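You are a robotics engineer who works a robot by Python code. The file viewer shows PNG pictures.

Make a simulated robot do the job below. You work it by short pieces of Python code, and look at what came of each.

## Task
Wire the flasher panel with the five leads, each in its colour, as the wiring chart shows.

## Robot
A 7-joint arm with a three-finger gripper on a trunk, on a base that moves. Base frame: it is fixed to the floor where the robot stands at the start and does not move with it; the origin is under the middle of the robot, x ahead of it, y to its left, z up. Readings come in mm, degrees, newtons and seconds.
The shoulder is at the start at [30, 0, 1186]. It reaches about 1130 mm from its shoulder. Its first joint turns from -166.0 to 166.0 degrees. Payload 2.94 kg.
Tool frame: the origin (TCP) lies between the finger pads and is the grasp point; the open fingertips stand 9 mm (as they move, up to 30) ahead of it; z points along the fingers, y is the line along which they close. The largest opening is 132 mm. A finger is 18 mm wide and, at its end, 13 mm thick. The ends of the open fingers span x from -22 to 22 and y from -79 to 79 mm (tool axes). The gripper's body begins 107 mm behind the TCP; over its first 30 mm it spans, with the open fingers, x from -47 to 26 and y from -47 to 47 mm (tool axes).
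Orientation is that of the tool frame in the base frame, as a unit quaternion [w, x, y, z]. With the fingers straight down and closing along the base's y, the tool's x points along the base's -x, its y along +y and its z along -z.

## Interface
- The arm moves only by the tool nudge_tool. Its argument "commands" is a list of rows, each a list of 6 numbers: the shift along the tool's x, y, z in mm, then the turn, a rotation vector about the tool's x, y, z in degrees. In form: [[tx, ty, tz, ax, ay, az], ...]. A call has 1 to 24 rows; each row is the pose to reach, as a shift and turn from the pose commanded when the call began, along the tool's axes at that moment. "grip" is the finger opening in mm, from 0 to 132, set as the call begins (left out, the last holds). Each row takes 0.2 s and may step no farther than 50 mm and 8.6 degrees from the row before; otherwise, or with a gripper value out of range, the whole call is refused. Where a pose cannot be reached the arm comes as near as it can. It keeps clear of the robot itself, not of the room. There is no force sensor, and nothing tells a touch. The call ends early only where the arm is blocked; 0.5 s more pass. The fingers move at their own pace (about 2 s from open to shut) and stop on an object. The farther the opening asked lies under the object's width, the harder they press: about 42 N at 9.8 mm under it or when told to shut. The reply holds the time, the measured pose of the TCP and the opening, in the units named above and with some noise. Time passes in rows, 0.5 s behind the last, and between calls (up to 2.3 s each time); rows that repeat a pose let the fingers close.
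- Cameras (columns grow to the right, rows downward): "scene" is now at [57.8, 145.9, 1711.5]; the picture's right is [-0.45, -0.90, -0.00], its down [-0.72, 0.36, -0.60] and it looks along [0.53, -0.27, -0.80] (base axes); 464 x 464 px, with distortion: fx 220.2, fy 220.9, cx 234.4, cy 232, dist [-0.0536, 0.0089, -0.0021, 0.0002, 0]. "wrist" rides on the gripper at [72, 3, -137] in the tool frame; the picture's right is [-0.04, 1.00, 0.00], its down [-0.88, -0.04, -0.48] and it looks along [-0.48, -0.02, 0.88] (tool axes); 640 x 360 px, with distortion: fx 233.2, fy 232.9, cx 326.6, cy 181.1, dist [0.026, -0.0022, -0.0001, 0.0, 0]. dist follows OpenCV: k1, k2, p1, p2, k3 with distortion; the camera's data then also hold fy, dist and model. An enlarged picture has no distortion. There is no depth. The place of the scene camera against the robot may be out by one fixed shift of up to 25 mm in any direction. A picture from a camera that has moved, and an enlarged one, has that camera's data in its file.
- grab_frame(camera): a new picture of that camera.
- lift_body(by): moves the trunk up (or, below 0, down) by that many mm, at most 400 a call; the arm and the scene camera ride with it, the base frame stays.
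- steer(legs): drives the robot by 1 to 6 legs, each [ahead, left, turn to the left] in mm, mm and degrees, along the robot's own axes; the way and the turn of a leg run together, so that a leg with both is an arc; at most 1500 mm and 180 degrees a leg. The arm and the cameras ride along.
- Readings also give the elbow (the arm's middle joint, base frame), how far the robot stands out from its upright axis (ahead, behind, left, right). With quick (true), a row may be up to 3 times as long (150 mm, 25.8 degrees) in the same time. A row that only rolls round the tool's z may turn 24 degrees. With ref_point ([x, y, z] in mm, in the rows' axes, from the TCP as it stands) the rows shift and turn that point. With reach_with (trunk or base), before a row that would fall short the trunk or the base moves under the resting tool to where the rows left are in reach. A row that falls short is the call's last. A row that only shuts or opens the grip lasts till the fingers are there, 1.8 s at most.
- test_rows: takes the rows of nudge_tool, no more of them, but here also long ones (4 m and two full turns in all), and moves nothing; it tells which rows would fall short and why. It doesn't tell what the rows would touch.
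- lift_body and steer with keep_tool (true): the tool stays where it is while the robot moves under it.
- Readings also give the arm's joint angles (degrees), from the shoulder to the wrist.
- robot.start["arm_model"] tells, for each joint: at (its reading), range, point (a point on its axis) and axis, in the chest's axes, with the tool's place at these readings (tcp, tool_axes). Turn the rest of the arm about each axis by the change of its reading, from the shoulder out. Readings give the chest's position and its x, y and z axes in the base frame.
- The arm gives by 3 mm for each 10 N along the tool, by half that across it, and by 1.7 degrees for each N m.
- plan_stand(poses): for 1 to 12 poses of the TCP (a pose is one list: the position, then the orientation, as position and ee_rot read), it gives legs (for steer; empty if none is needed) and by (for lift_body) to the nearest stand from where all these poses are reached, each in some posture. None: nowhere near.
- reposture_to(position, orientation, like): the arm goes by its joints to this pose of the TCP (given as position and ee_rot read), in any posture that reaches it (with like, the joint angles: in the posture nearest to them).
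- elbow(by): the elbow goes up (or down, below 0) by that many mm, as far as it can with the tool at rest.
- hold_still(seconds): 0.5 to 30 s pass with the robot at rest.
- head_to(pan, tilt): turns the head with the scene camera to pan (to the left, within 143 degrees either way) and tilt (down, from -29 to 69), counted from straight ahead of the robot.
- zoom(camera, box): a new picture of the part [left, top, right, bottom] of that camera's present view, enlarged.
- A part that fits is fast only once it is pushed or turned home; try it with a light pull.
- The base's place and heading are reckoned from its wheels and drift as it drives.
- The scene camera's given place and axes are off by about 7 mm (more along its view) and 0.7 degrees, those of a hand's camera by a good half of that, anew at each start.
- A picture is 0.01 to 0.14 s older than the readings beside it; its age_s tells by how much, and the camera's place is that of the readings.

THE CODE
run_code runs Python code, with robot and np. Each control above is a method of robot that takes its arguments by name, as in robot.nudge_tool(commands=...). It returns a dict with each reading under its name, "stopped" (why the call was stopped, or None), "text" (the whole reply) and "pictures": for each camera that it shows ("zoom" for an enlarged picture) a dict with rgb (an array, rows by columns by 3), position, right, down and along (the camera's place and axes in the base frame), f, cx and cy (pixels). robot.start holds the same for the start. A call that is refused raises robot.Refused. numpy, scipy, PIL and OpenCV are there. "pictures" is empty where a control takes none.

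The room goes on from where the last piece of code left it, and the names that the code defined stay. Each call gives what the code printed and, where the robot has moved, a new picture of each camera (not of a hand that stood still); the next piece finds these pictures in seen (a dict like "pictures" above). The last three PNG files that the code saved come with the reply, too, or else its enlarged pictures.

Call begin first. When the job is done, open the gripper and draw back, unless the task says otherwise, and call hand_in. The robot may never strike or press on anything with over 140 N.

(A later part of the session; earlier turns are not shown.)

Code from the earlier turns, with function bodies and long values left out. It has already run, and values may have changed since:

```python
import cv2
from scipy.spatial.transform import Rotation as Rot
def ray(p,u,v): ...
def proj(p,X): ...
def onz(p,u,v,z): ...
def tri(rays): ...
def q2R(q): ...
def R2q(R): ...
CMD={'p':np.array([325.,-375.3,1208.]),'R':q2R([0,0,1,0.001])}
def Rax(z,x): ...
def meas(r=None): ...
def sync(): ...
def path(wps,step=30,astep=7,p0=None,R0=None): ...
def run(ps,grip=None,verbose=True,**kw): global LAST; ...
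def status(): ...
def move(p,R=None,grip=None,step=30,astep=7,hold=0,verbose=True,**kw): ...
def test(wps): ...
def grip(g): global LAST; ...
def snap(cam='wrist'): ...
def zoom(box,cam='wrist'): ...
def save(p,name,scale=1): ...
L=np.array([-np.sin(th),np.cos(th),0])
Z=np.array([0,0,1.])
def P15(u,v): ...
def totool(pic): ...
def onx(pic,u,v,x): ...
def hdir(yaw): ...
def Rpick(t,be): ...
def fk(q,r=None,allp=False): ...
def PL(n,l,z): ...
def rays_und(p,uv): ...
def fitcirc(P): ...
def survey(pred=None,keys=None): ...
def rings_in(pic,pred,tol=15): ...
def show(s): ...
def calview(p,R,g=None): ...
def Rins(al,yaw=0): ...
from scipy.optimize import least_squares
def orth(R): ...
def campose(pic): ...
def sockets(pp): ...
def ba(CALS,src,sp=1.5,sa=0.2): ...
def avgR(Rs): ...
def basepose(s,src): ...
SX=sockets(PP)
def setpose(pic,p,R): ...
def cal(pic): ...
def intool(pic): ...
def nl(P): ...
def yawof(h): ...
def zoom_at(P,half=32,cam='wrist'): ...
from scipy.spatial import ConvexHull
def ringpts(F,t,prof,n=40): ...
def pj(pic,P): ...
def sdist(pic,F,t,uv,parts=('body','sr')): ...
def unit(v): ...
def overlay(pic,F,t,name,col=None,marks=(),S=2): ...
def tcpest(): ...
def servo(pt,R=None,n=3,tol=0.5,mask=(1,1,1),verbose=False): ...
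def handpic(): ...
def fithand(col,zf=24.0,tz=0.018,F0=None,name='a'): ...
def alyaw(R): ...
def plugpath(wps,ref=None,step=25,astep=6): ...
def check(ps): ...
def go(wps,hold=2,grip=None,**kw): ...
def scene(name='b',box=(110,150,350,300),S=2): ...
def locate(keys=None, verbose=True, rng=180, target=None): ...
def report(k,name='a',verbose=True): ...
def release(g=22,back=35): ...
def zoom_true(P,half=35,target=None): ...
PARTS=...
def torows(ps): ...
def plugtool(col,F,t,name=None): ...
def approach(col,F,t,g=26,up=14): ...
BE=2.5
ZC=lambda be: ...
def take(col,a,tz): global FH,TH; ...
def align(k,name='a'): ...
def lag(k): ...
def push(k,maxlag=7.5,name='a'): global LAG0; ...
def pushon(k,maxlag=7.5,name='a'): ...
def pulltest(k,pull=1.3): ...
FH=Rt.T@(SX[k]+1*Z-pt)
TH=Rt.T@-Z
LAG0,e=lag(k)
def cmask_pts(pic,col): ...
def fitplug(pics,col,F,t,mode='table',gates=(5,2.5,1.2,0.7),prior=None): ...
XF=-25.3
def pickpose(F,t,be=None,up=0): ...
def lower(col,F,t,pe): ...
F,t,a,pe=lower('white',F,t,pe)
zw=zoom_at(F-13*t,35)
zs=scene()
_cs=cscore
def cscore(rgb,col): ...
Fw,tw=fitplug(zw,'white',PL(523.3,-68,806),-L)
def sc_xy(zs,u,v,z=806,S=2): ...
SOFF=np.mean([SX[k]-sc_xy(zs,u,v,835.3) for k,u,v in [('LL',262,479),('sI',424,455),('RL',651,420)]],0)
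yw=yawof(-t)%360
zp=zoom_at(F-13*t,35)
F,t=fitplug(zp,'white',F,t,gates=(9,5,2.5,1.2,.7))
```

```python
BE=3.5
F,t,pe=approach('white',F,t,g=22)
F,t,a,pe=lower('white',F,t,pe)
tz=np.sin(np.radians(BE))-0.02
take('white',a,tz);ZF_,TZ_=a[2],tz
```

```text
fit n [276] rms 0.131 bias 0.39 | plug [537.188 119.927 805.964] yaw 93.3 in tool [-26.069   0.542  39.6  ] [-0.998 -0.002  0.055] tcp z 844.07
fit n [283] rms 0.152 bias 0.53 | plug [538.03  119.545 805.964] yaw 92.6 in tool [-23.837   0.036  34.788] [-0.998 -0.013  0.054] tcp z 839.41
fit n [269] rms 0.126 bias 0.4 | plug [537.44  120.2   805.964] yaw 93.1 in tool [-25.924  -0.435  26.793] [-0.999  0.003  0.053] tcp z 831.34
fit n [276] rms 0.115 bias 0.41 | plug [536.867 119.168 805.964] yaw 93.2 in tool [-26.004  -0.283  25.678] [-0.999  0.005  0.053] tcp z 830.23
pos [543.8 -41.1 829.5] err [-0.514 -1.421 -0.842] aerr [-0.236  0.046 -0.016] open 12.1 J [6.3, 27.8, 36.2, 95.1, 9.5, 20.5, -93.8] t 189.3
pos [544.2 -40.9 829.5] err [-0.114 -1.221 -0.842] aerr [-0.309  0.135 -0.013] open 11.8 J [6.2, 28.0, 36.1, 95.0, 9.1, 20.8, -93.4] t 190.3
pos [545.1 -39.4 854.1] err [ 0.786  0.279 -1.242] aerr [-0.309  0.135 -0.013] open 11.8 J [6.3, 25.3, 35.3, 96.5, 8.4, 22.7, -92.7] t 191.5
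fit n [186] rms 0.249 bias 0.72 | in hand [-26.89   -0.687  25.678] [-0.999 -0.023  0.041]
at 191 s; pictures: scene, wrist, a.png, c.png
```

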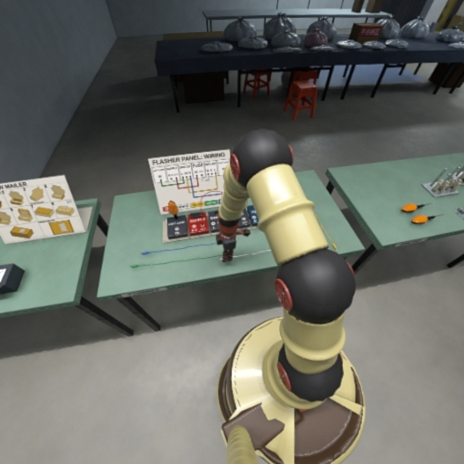

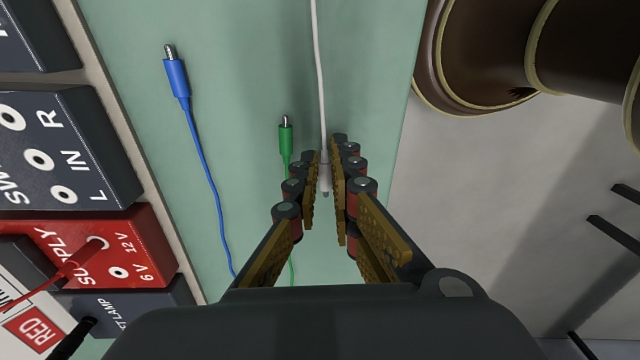

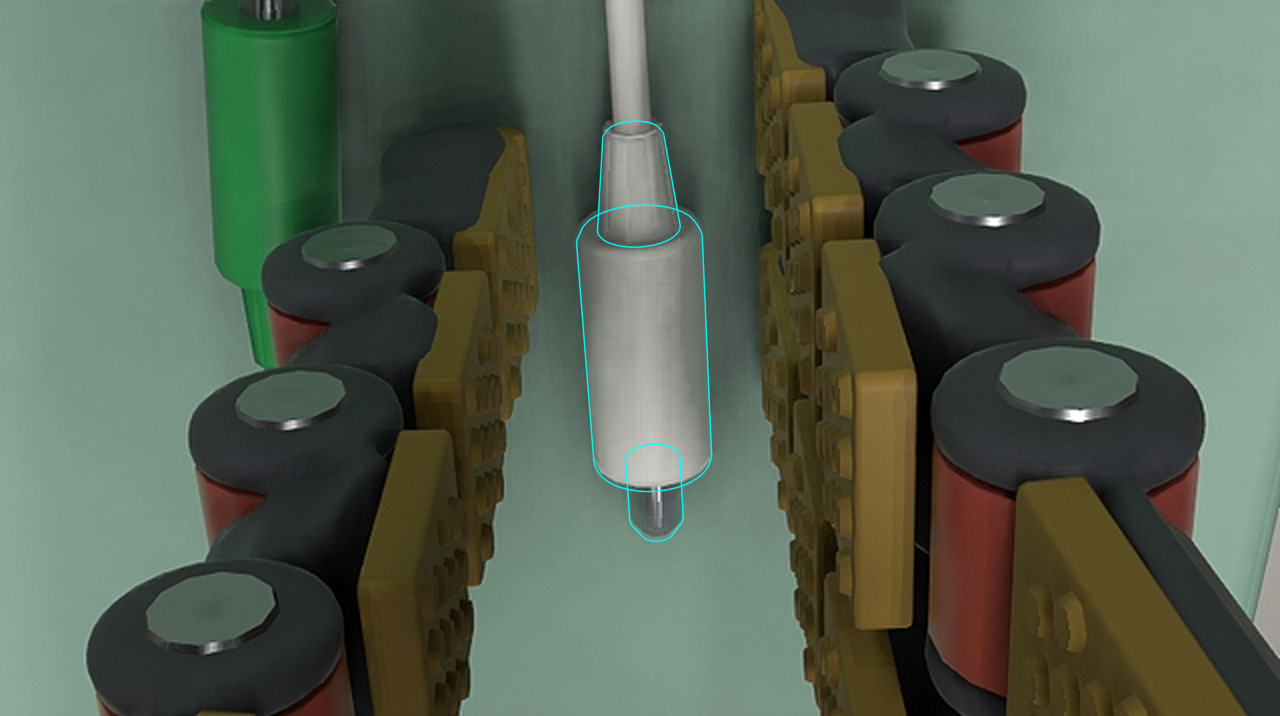

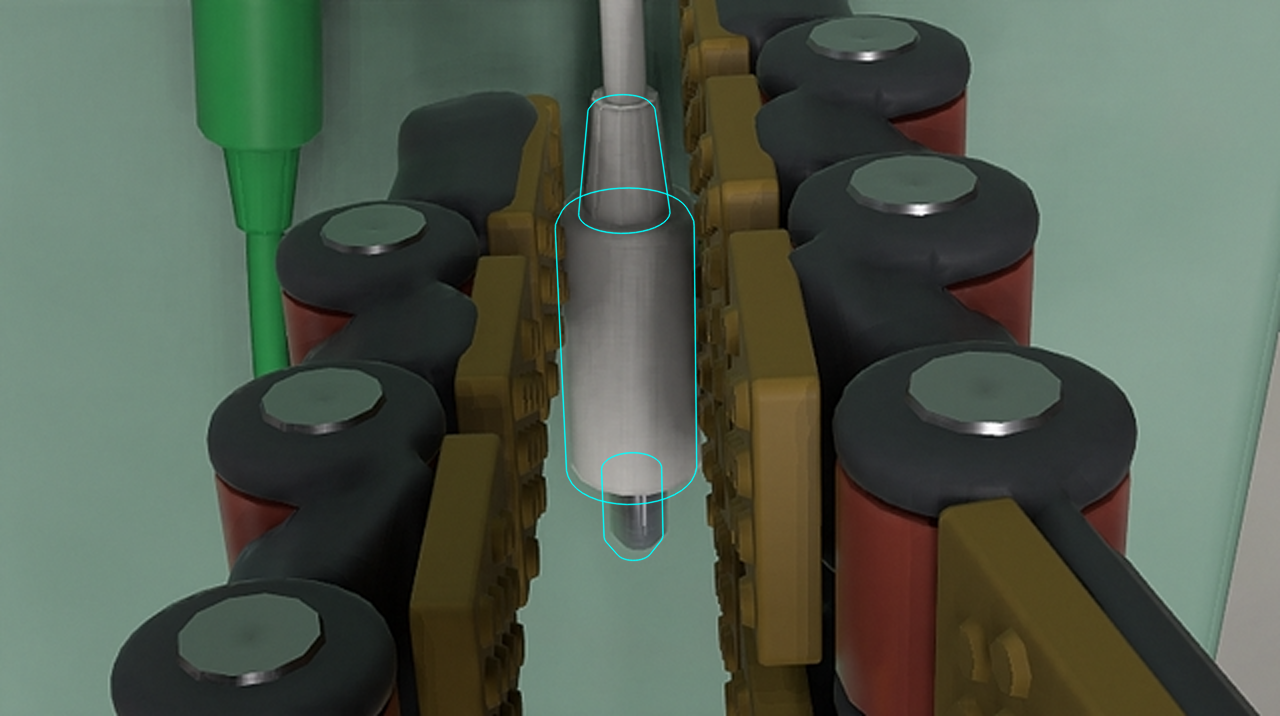

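```python
from scipy.ndimage import map_coordinates
from scipy.optimize import minimize
def outline(pic,F,t):
    P=[];Nn=[];hs={}
    for k in PARTS:
        q=pj(pic,ringpts(F,t,PARTS[k],60));hs[k]=(q,ConvexHull(q))
    e=pj(pic,np.array([F,F-35*t]));dd=e[1]-e[0]
    for k,(q,h) in hs.items():
        v=q[h.vertices];v=np.vstack([v,v[:1]]);seg=np.linalg.norm(np.diff(v,axis=0),axis=1);c=np.r_[0,np.cumsum(seg)]
        s=np.arange(0,c[-1],1.5);p=np.c_[np.interp(s,c,v[:,0]),np.interp(s,c,v[:,1])]
        d=np.roll(p,-1,0)-np.roll(p,1,0);n=np.c_[d[:,1],-d[:,0]];n/=np.linalg.norm(n,axis=1)[:,None]
        m=np.ones(len(p),bool)
        for k2,(q2,h2) in hs.items():
            if k2!=k and not(k=='body' and k2=='pin'): m&=(p@h2.equations[:,:2].T+h2.equations[:,2]).max(1)>0.5
        a=(p-e[0])@dd/(dd@dd);m&=(a<0.12)|((a>0.78)&(a<0.95))
        P.append(p[m]);Nn.append(n[m])
    return np.vstack(P),np.vstack(Nn)
def edgefit(pic,F,t,name='c',rng=1.5):
    im=cv2.GaussianBlur(np.sqrt(pic['rgb'].astype(np.float32)),(0,0),0.9)
    gx=cv2.Sobel(im,cv2.CV_32F,1,0);gy=cv2.Sobel(im,cv2.CV_32F,0,1)
    def sc(x):
        P,n=outline(pic,F+[x[0],x[1],0],unit(t+[0,x[2]/35,0]))
        g=np.sqrt(sum((map_coordinates(gx[...,c],P[:,::-1].T,order=1)*n[:,0]+map_coordinates(gy[...,c],P[:,::-1].T,order=1)*n[:,1])**2 for c in range(3)))
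        return -np.mean(np.sqrt(g))
    G=[(sc([a,b,b]),a,b) for a in np.arange(-rng,rng+.01,.25) for b in np.arange(-1,1.01,.25)]
    _,a,b=min(G);x0=np.array([a,b,b])
    x=minimize(sc,x0,method='Nelder-Mead',options=dict(initial_simplex=np.vstack([x0,x0+np.eye(3)*.2]),xatol=.02,fatol=1e-3)).x
    F2,t2=F+[x[0],x[1],0],unit(t+[0,x[2]/35,0]);print('edge fit',F2,t2)
    if name: overlay(pic,F2,t2,name)
    return F2,t2
FH,TH=edgefit(handpic(),FH,TH)
k='fO';yw=-22
ok=go([(PL(560,70,870),70,-85),(PL(660,-20,900),20,-45),(SX[k]+50*Z-15*hdir(yw),6,yw),(SX[k]+30*Z,4,yw)])
if ok:
    F_,T_=edgefit(handpic(),FH,TH,None,1.0);e=report(k)
zs=scene()
```

```text
edge fit [-25.963  -0.067  25.678] [-0.999 -0.021  0.041]
pos [ 700.4 -210.4  892.6] err [-0.627 -0.837  0.723] aerr [0.016 0.08  0.336] open 11.8 J [6.8, 38.2, 59.9, 73.8, -150.4, 79.2, -3.9] t 196.4
edge fit [-25.954  -0.313  25.678] [-0.999 -0.027  0.041]
rings ['rL', 'rE', 'fO', 'sR', 'sI', 'sL'] corr [-0.104  0.183 -0.255  0.064 -0.001 -0.024] cost 7.7
tip-hole: fwd 0.98 left -0.12 up 19.77  axis [-1.726  1.212]  true-cmd [-0.527 -0.187 -0.129]
at 196 s; pictures: scene, wrist, c.png, a.png, b.png
```

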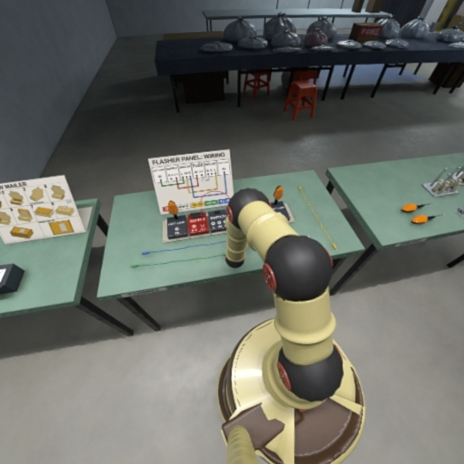

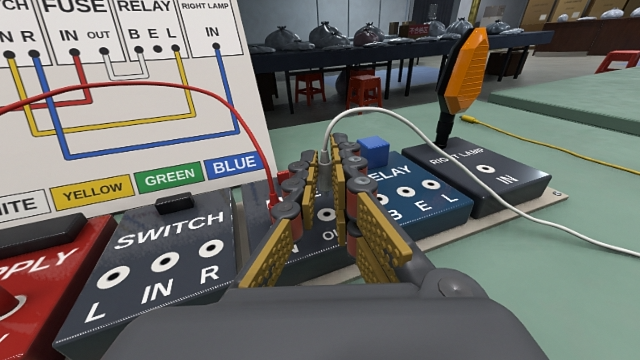

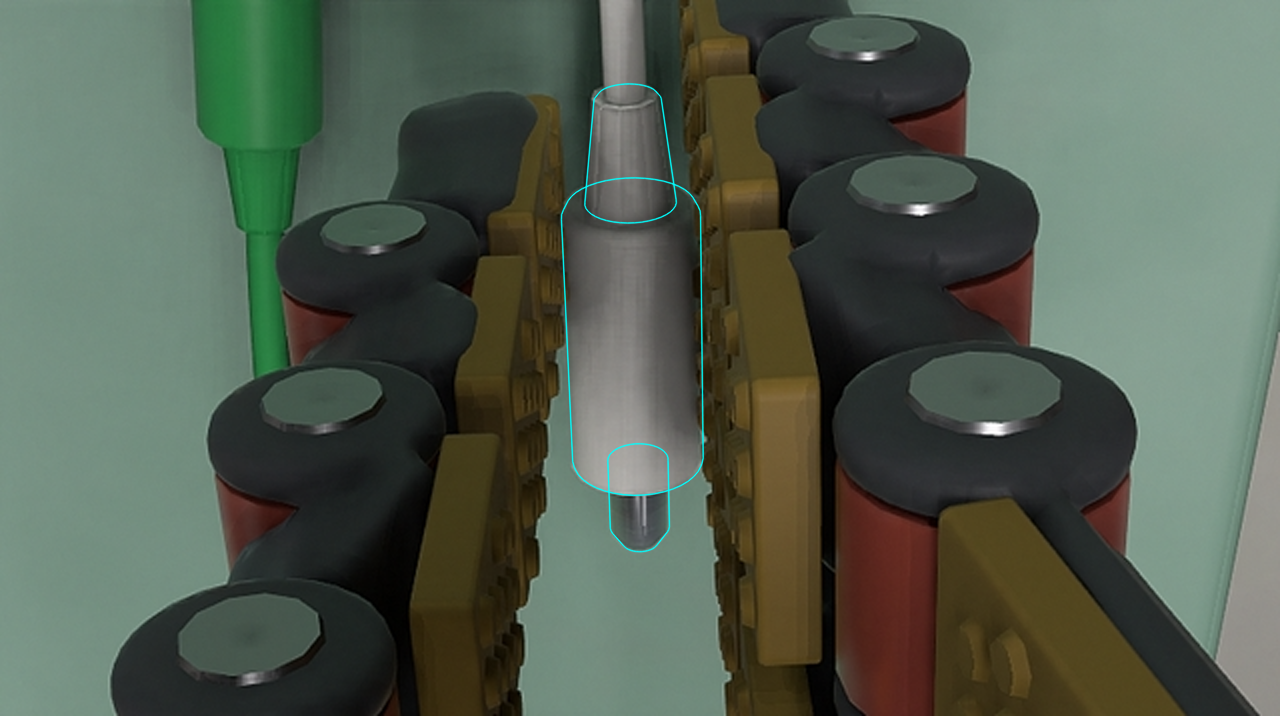

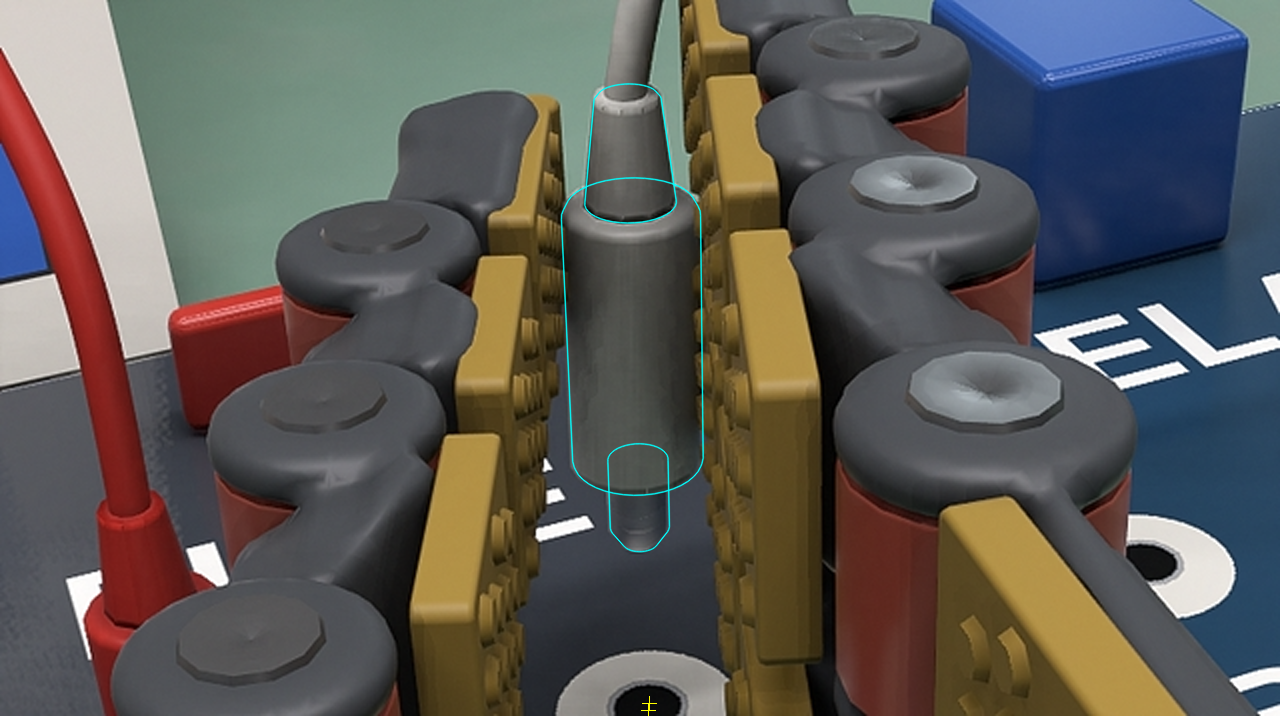

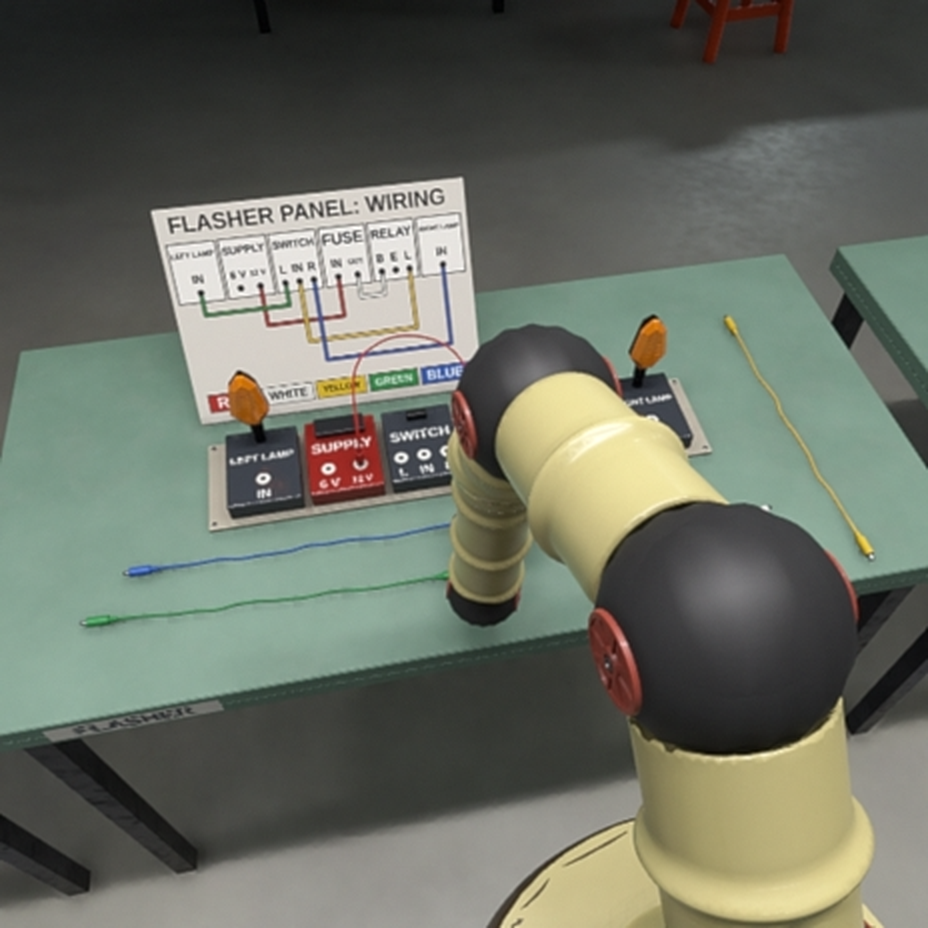

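```python
def insert(k,maxlag=7.3,name='a'):
    global LAG0
    h=hdir(alyaw(CMD['R'])[1]);s=np.cross(Z,h)
    LAG0,e=lag(k)
    move(CMD['p']-(e[2]+2.2)*Z,step=2,hold=1,verbose=False)
    lg,e=lag(k);print('mouth depth %.2f lag %.2f'%(e[2],lg-LAG0),'fwd %.2f left %.2f'%(e@h,e@s))
    if e[2]>-1.0:
        p0=CMD['p'].copy()
        for d in (-e*[1,1,0]*2-0.8*h,-1.5*h,1.2*h,1.2*s,-1.2*s):
            move(p0+d,hold=1,verbose=False);lg,e=lag(k);print('wiggle depth %.2f fwd %.2f left %.2f'%(e[2],e@h,e@s))
            if e[2]<-1.0: move(p0+d*0.4,verbose=False);break
        else:
            move(p0+2*Z,hold=1,verbose=False);report(k,name,False);print('not entering');return None
    return pushon(k,maxlag,name)
FH=(FH+F_)/2;TH=unit(TH+T_)
e=align(k,'b')
res=insert(k)
```

```text
tip-hole: fwd 0.98 left 0.02 up 19.77  axis [-1.726  1.365]  true-cmd [-0.528 -0.187 -0.128]
tip-hole: fwd 1.57 left -0.28 up 3.84  axis [-1.604  1.321]  true-cmd [ 0.557 -1.231 -0.342]
tip-hole: fwd -0.49 left -0.00 up 2.37  axis [-1.698  1.306]  true-cmd [ 0.045 -0.807 -0.728]
tip-hole: fwd -0.17 left 0.35 up 1.48  axis [-1.696  1.313]  true-cmd [ 0.163 -0.47  -1.247]
tip-hole: fwd 0.75 left -0.08 up 1.82  axis [-1.73   1.285]  true-cmd [ 0.741 -1.025 -0.899]
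tip-hole: fwd 0.42 left 0.22 up 0.84  axis [-1.665  1.314]  true-cmd [ 1.082 -1.005 -1.583]
tip-hole: fwd 0.42 left 0.22 up 0.84  axis [-1.665  1.314]  true-cmd [ 1.083 -1.005 -1.583]
mouth depth -0.99 lag 1.21 fwd 0.14 left 0.00
wiggle depth -1.22 fwd 0.10 left 0.04
depth -2.92 lag 2.28 side 0.13
depth -4.02 lag 4.19 side 0.13
depth -8.14 lag 3.06 side 0.13
depth -8.86 lag 5.34 side 0.16
depth -8.96 lag 7.51 side 0.27
tip-hole: fwd 0.15 left 0.23 up -8.96  axis [-0.666  1.145]  true-cmd [ 0.815 -0.562  5.505]
at 204 s; pictures: scene, wrist, b.png, a.png
```

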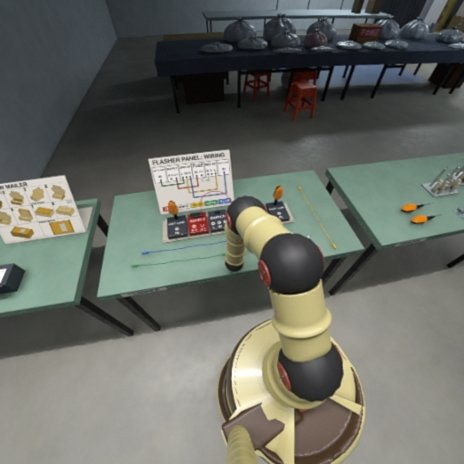

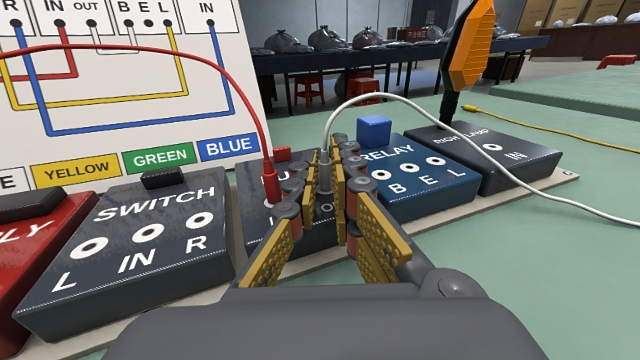

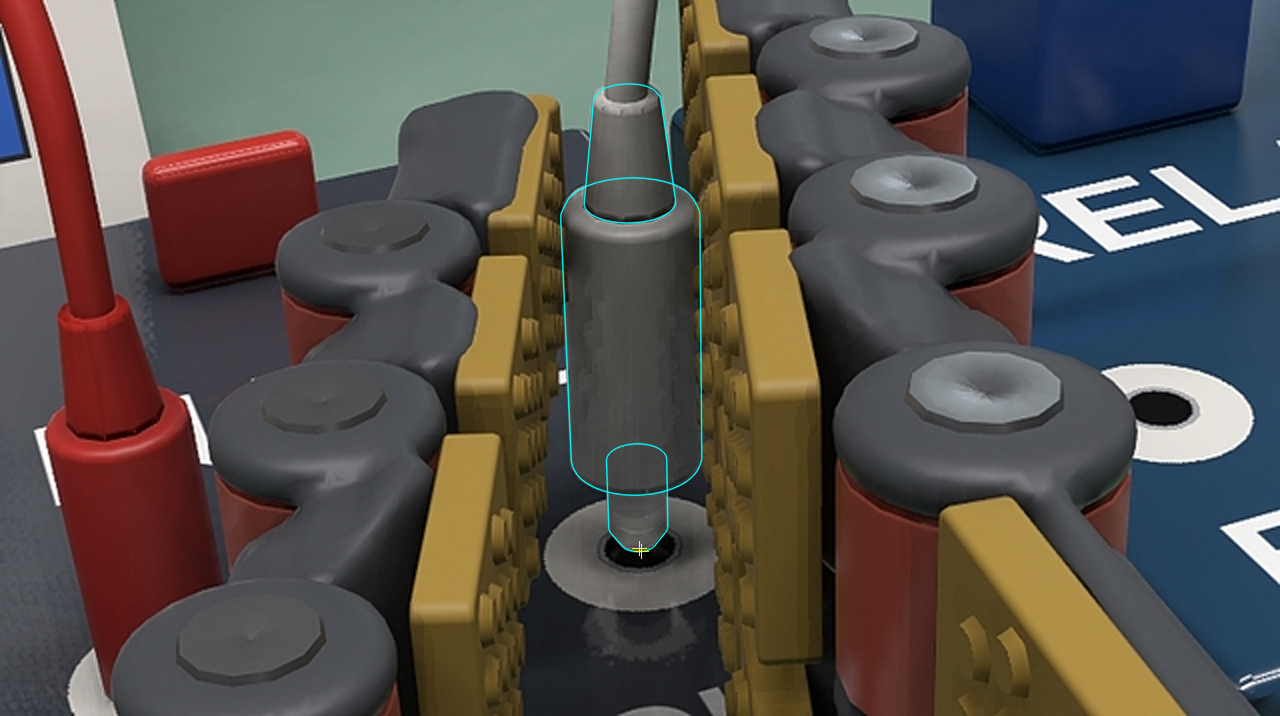

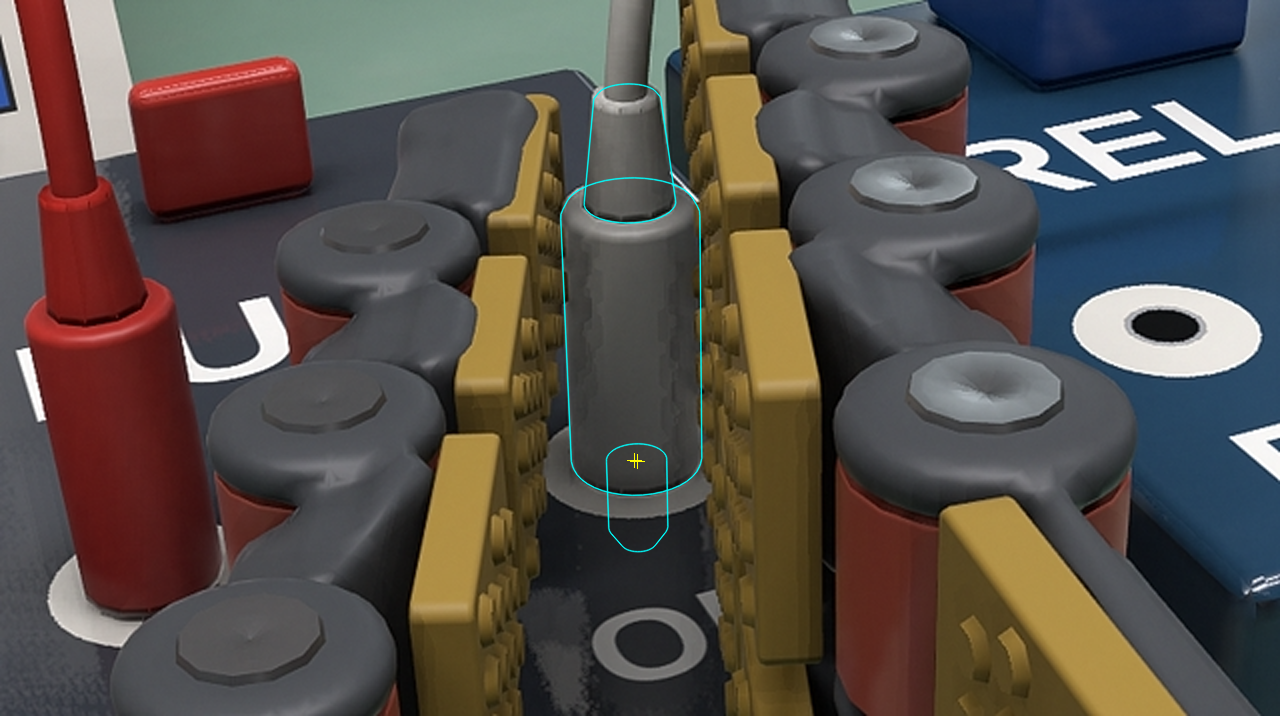

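```python
if pulltest(k)<0.5:
    release(20)
    go([(PL(670,-10,900),10,-25),(PL(610,0,930),30,-55),(PL(570,-50,940),90,-100),(PL(570,-200,930),90,-190),(PL(590,-335,880),93,-255)],grip=28)
zs=scene()
```

```text
pull: depth -8.96 -> -8.83 lag -1.18
pos [ 698.9 -208.   863.2] err [ 0.159 -0.078 -0.883] aerr [-0.088  0.031  0.236] open 20.4 J [6.6, 42.4, 59.9, 70.9, -150.3, 80.3, -3.3] t 206.5
pos [ 672.6 -187.6  875.3] err [ 2.174 -0.251 -0.283] aerr [-0.068  0.113  0.058] open 20.4 J [4.3, 38.6, 62.2, 75.2, -148.3, 82.9, -2.0] t 208.9
pos [ 493.1 -443.5  903. ] err [ 2.127 -1.935  0.341] aerr [-0.162  0.275  0.289] open 28.4 J [42.7, 33.9, 26.0, 82.2, -4.2, 35.7, 49.5] t 221.0
at 221 s; pictures: scene, wrist, b.png
```

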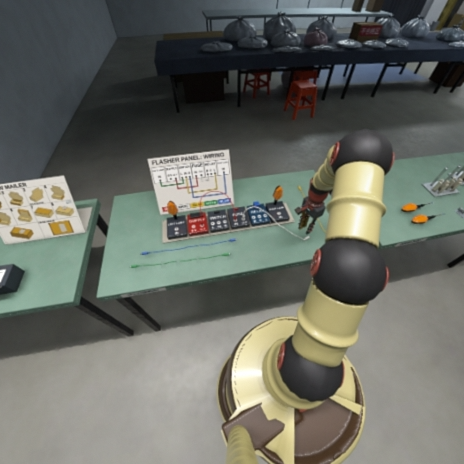

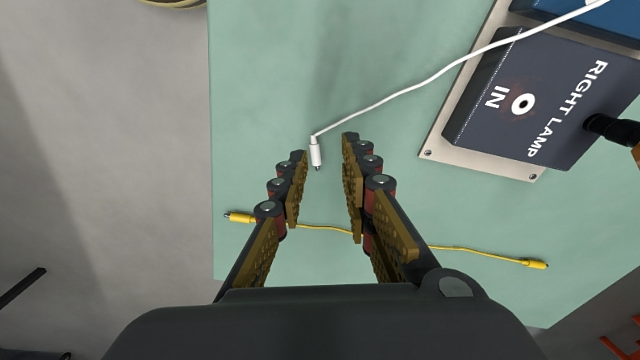

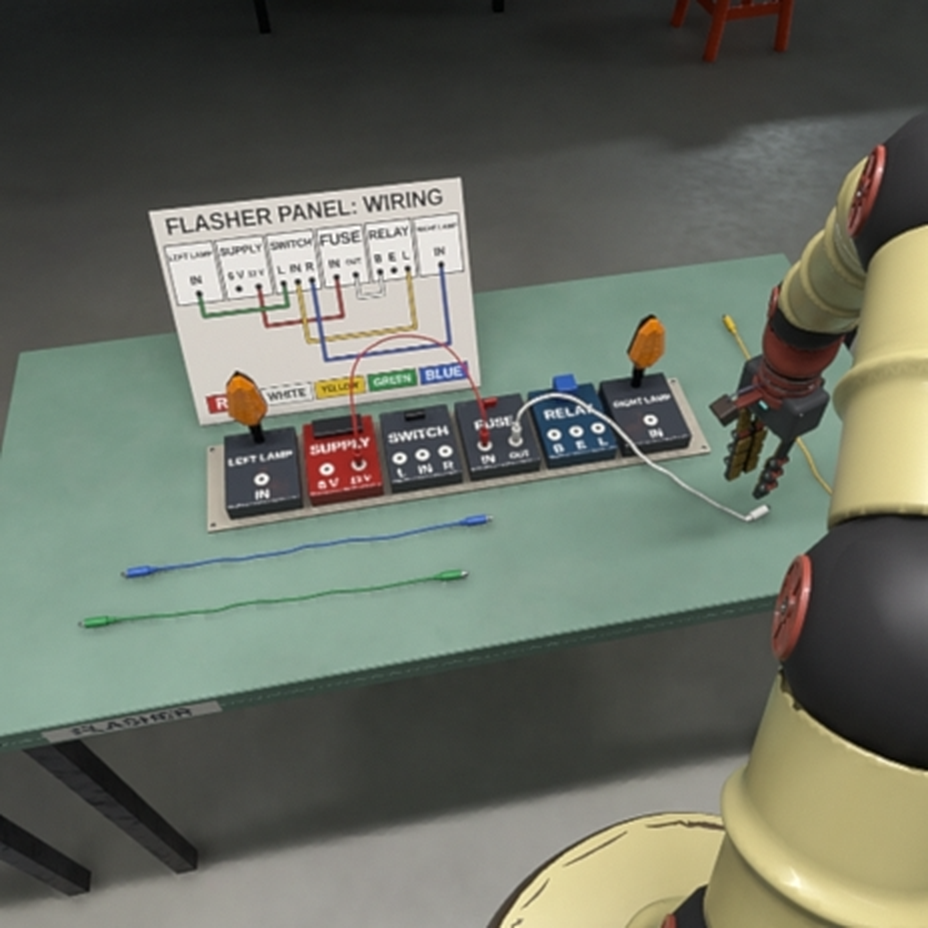

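```python
f=cal(snap());F=onz(f,316,165,806);t=unit(F-onz(f,314,143,806))
zp=zoom_at(F-18*t,45);F,t=fitplug(zp,'white',F,t);print(nl(F),yawof(t));overlay(zp,F,t,'a')
print(nl(onz(f,350,116,802)),nl(onz(f,400,93,802)),nl(F-36*t))
```

```text
fit n [218] rms 0.089 bias 0.22 | [ 585.392 -352.714  806.   ] -71.51588811470076
[ 608.588 -291.285  802.   ] [ 651.183 -258.198  802.   ] [ 573.978 -318.572  806.   ]
at 221 s; pictures: a.png
```

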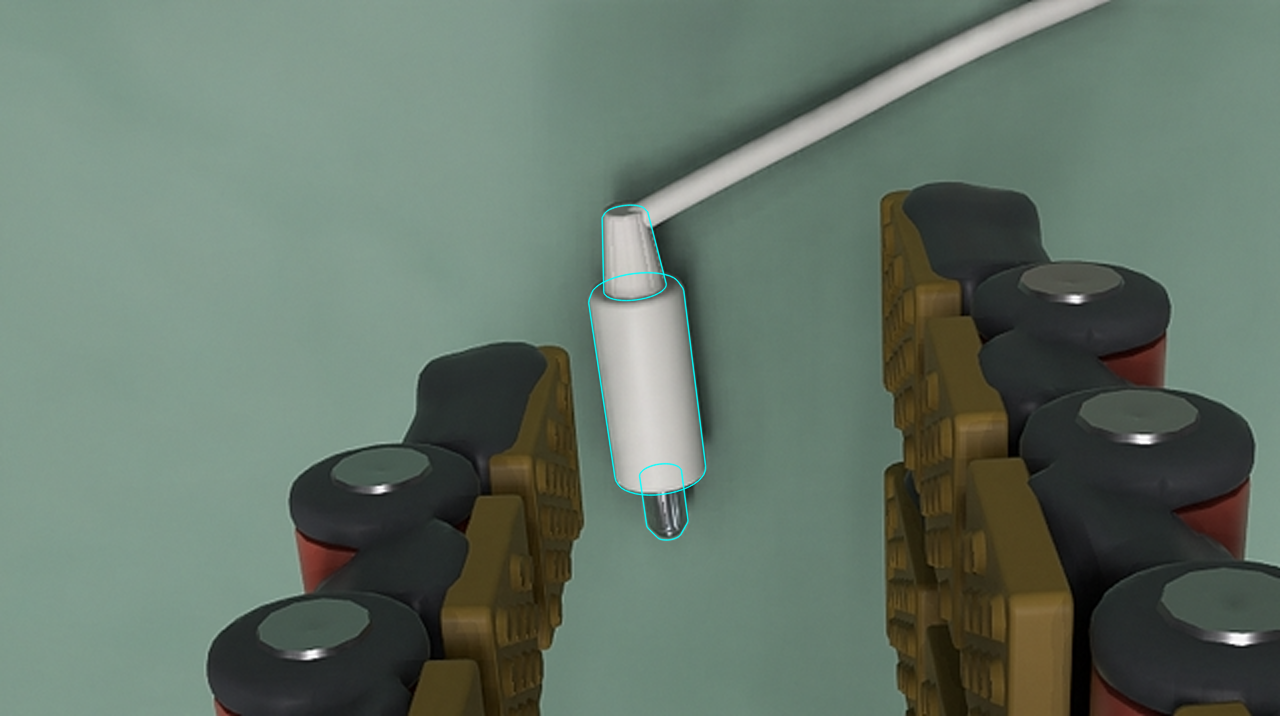

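```python
XF=-11.0;BE=1.0
F,t,pe=approach('white',F,t,g=22)
F,t,a,pe=lower('white',F,t,pe)
grip(6)
ref=a+np.array([36,0,0]);Pr=CMD['p']+CMD['R']@ref;al,yw=alyaw(CMD['R'])
go([(Pr+2*Z,al,yw),(Pr+2*Z,al,42),(Pr+0.3*Z,al,42)],ref=ref,hold=1)
save(handpic(),'b',2)
```

```text
fit n [295] rms 0.16 bias 0.55 | plug [ 584.893 -352.654  806.   ] yaw -71.6 in tool [-9.572  0.291 36.832] [-1.     0.002  0.019] tcp z 842.64
fit n [287] rms 0.219 bias 0.67 | plug [ 584.913 -352.895  806.   ] yaw -71.3 in tool [-10.233  -0.589  32.218] [-1.     0.007  0.02 ] tcp z 838.0
fit n [291] rms 0.158 bias 0.47 | plug [ 584.347 -352.493  806.   ] yaw -71.2 in tool [-11.467   0.887  25.686] [-1.     0.002  0.019] tcp z 831.46
fit n [287] rms 0.142 bias 0.51 | plug [ 585.308 -353.005  806.   ] yaw -71.3 in tool [-11.516   0.376  23.179] [-1.     0.     0.019] tcp z 828.95
pos [ 480.2 -472.2  828.2] err [-0.797 -1.353 -0.783] aerr [ 0.103  0.126 -0.062] open 12.0 J [46.1, 42.9, 26.5, 76.0, -1.2, 33.8, 40.2] t 225.9
pos [ 458.6 -458.3  828.8] err [ 0.627 -0.508 -0.483] aerr [0.054 0.313 0.126] open 12.0 J [46.6, 40.1, 28.7, 78.8, -2.0, 32.7, 107.0] t 229.0
at 229 s; pictures: scene, wrist, a.png, b.png
```

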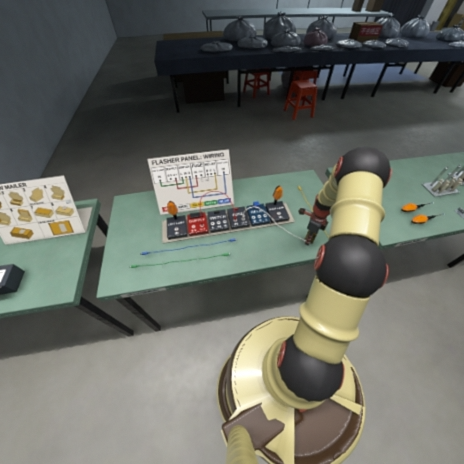

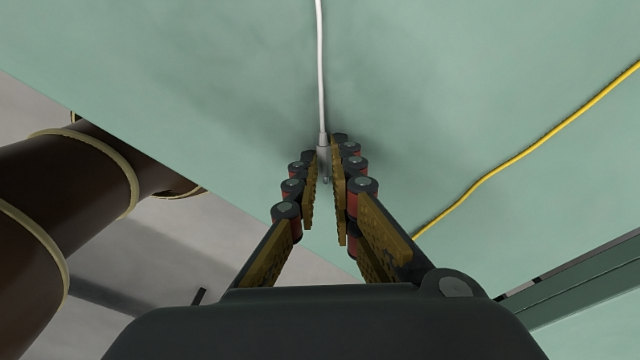

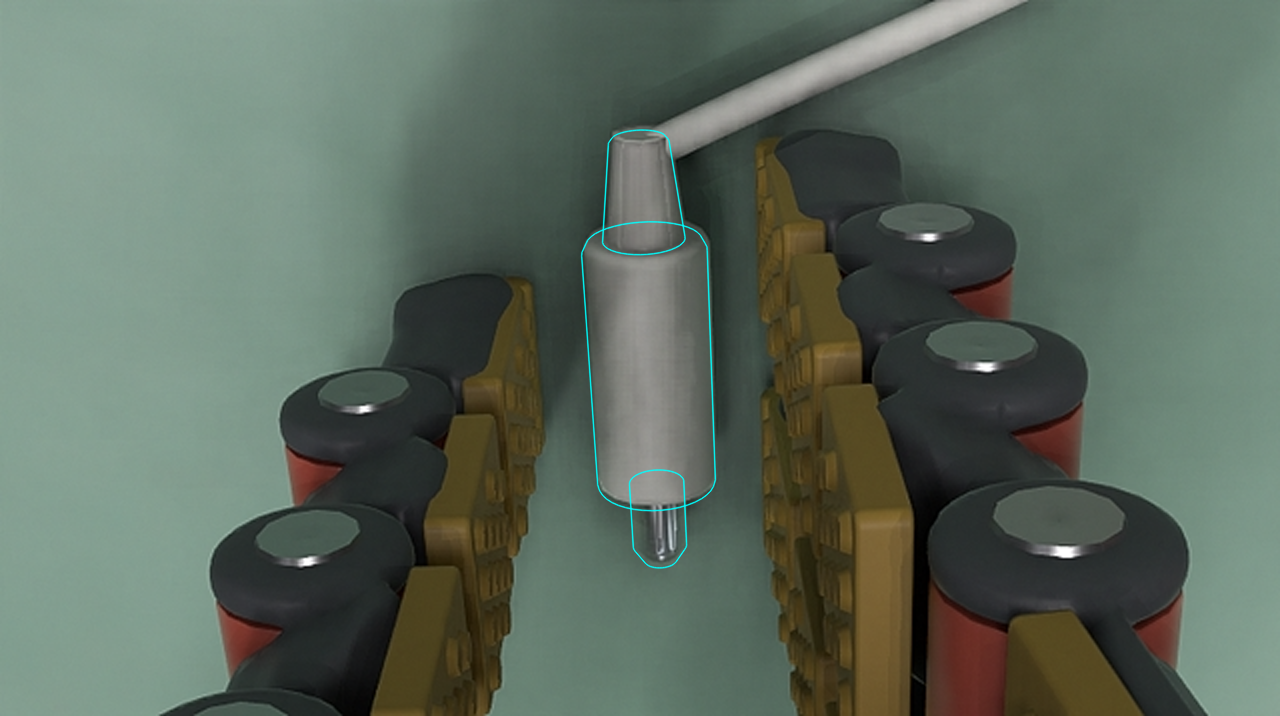

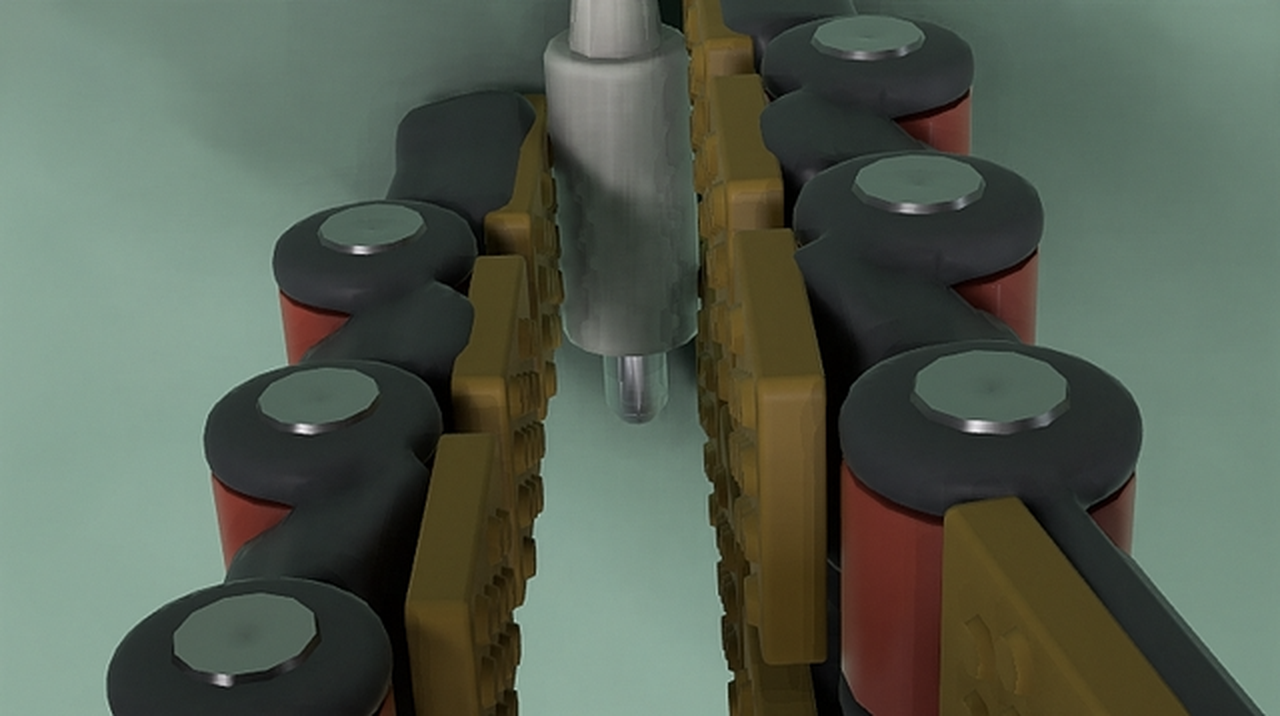

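```python
grip(19)
XF=-25.3;BE=3.5
pe,Re=tcpest();F=pe+Re@a;F[2]=806;t=unit(-Re[:,0]*[1,1,0])
F,t,a,pe=plugtool('white',F,t)
p,R=pickpose(F,t,up=2.5);move(p+(CMD['p']-pe),R,step=5,hold=1,verbose=False)
F,t,a,pe=plugtool('white',F,t)
F,t,a,pe=lower('white',F,t,pe)
```

```text
pos [ 459.5 -458.8  830.1] err [ 1.527 -1.008  0.817] aerr [-0.03   0.174  0.016] open 18.5 J [46.5, 40.0, 28.7, 78.8, -1.8, 32.5, 106.9] t 229.8
fit n [185] rms 0.305 bias 1.11 | plug [ 547.734 -343.35   806.   ] yaw -135.9 in tool [-12.306   0.73   23.57 ] [-0.999  0.036  0.019] tcp z 829.33
fit n [188] rms 0.397 bias 1.04 | plug [ 547.013 -344.979  806.   ] yaw -135.3 in tool [-25.381   0.008  29.406] [-0.998  0.008  0.06 ] tcp z 833.83
fit n [192] rms 0.396 bias 0.87 | plug [ 547.947 -342.945  806.   ] yaw -136.9 in tool [-24.162   0.797  24.538] [-0.998 -0.03   0.059] tcp z 829.07
at 232 s; pictures: scene, wrist, a.png
```

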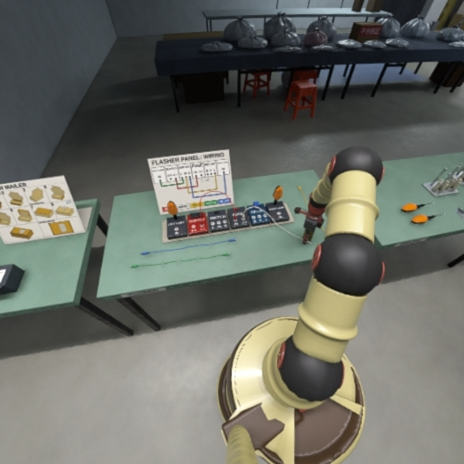

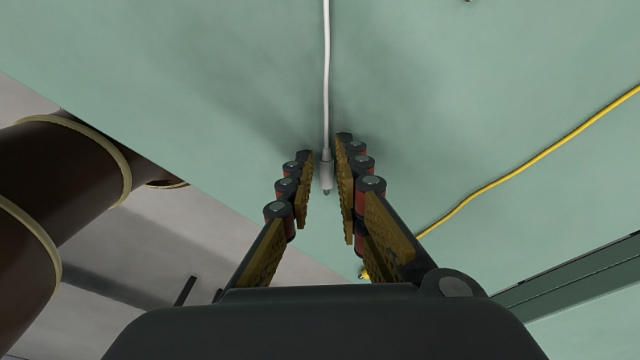

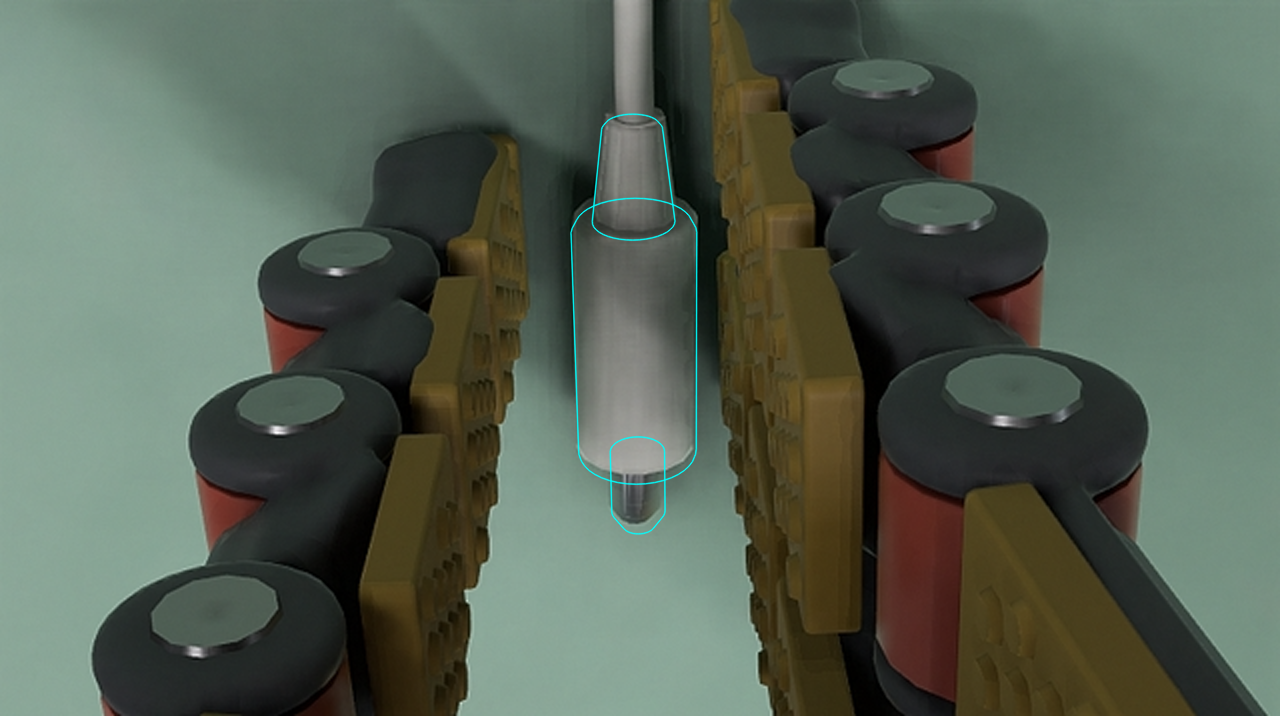

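```python
xv=CMD['R'][:,0]*[1,1,0]
move(CMD['p']+1.5*Z+2.5*xv,hold=0,verbose=False);move(CMD['p']-1.5*Z,hold=1)
F,t,a,pe=plugtool('white',F,t)
def take(a,tz):
    global FH,TH
    grip(7);grip(0)
    move(CMD['p']+25*Z,step=8,hold=1,verbose=False)
    FH,TH=edgefit(handpic(),np.array([a[0],-0.1,a[2]]),unit([-1,-0.02,tz]),'c',2.5)
a[2]=max(a[2],25.0)
move(CMD['p'],verbose=False)
take(a,np.sin(np.radians(BE))-0.02)
```

```text
pos [ 472.5 -450.5  829.1] err [ 0.608 -0.703 -0.21 ] aerr [-0.056 -0.188  0.011] open 18.5 J [44.2, 40.6, 28.3, 78.0, -5.9, 33.8, 109.9] t 232.8
fit n [182] rms 0.312 bias 0.67 | plug [ 547.772 -342.896  806.   ] yaw -139.0 in tool [-26.3     0.488  25.133] [-0.996 -0.066  0.059] tcp z 829.53
pos [ 473.2 -449.3  829.3] err [ 1.308  0.497 -0.01 ] aerr [ 0.024 -0.047  0.007] open 12.2 J [44.2, 40.6, 28.4, 78.1, -5.8, 33.7, 109.9] t 234.1
pos [ 473.3 -449.8  829.2] err [ 1.408 -0.003 -0.11 ] aerr [ 0.168 -0.123  0.145] open 11.5 J [44.2, 40.7, 28.3, 77.9, -5.8, 33.9, 109.8] t 235.1
edge fit [-26.141  -0.207  25.133] [-0.999 -0.02   0.041]
at 236 s; pictures: scene, wrist, c.png
```

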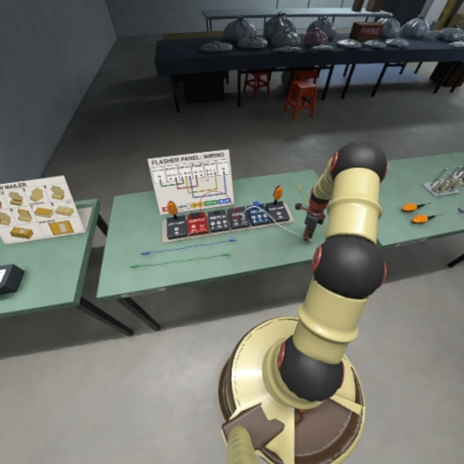

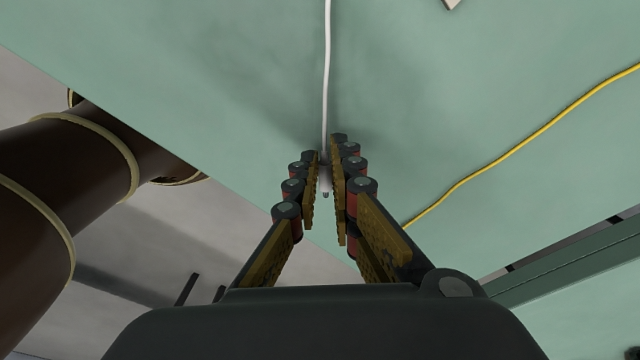

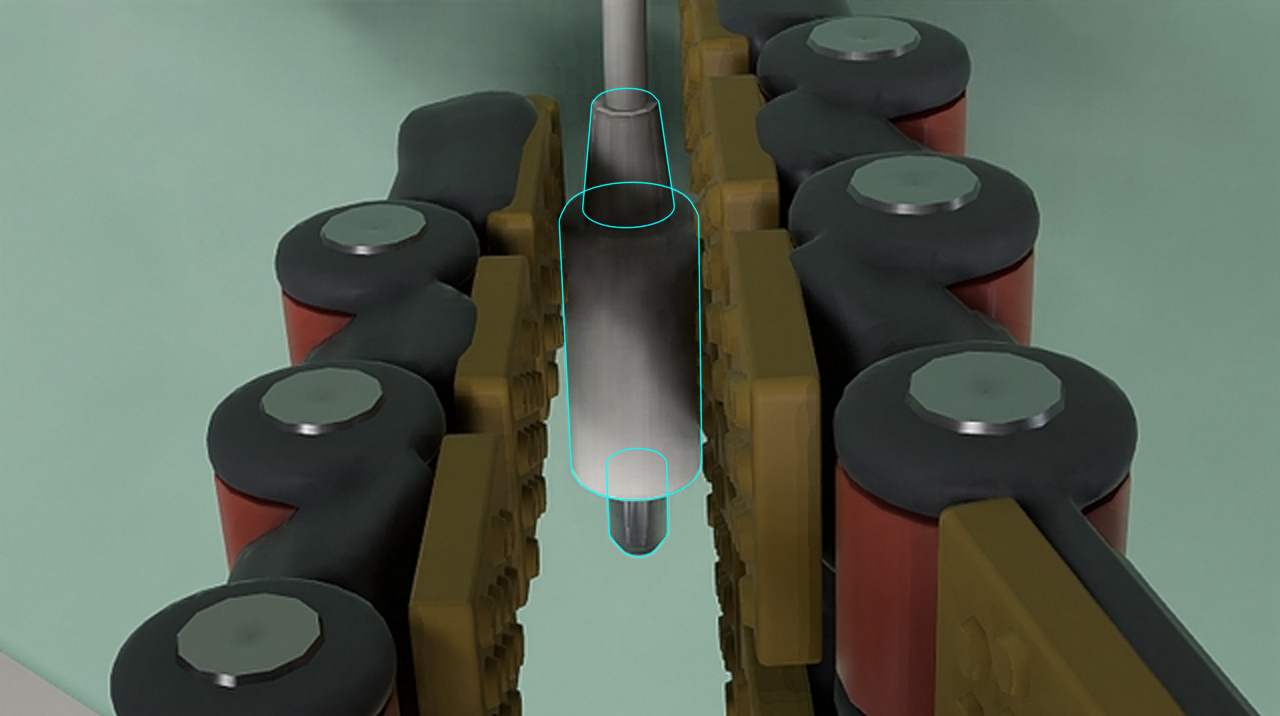

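```python
k='rB';yw=15
ok=go([(PL(600,-280,870),70,40),(PL(680,-180,895),45,28),(SX[k]+55*Z-20*hdir(yw),25,yw),(SX[k]+30*Z,4,yw)])
if ok:
    F_,T_=edgefit(handpic(),FH,TH,None,1.0);e=report(k)
zs=scene()
```

```text
pos [ 682.3 -278.4  893.1] err [-0.045 -1.298  1.223] aerr [-0.126  0.457  0.139] open 11.5 J [36.4, 31.7, 74.7, 57.6, 140.7, 73.2, 9.9] t 240.6
edge fit [-26.076  -0.246  25.133] [-0.999 -0.021  0.041]
rings ['RL', 'rB', 'sR'] corr [ 0.405 -0.063 -0.77   0.035  0.005 -0.01 ] cost 0.6
tip-hole: fwd 0.55 left -0.85 up 19.33  axis [-2.055  1.02 ]  true-cmd [ 0.042 -1.202 -0.296]
at 241 s; pictures: scene, wrist, a.png, b.png
```

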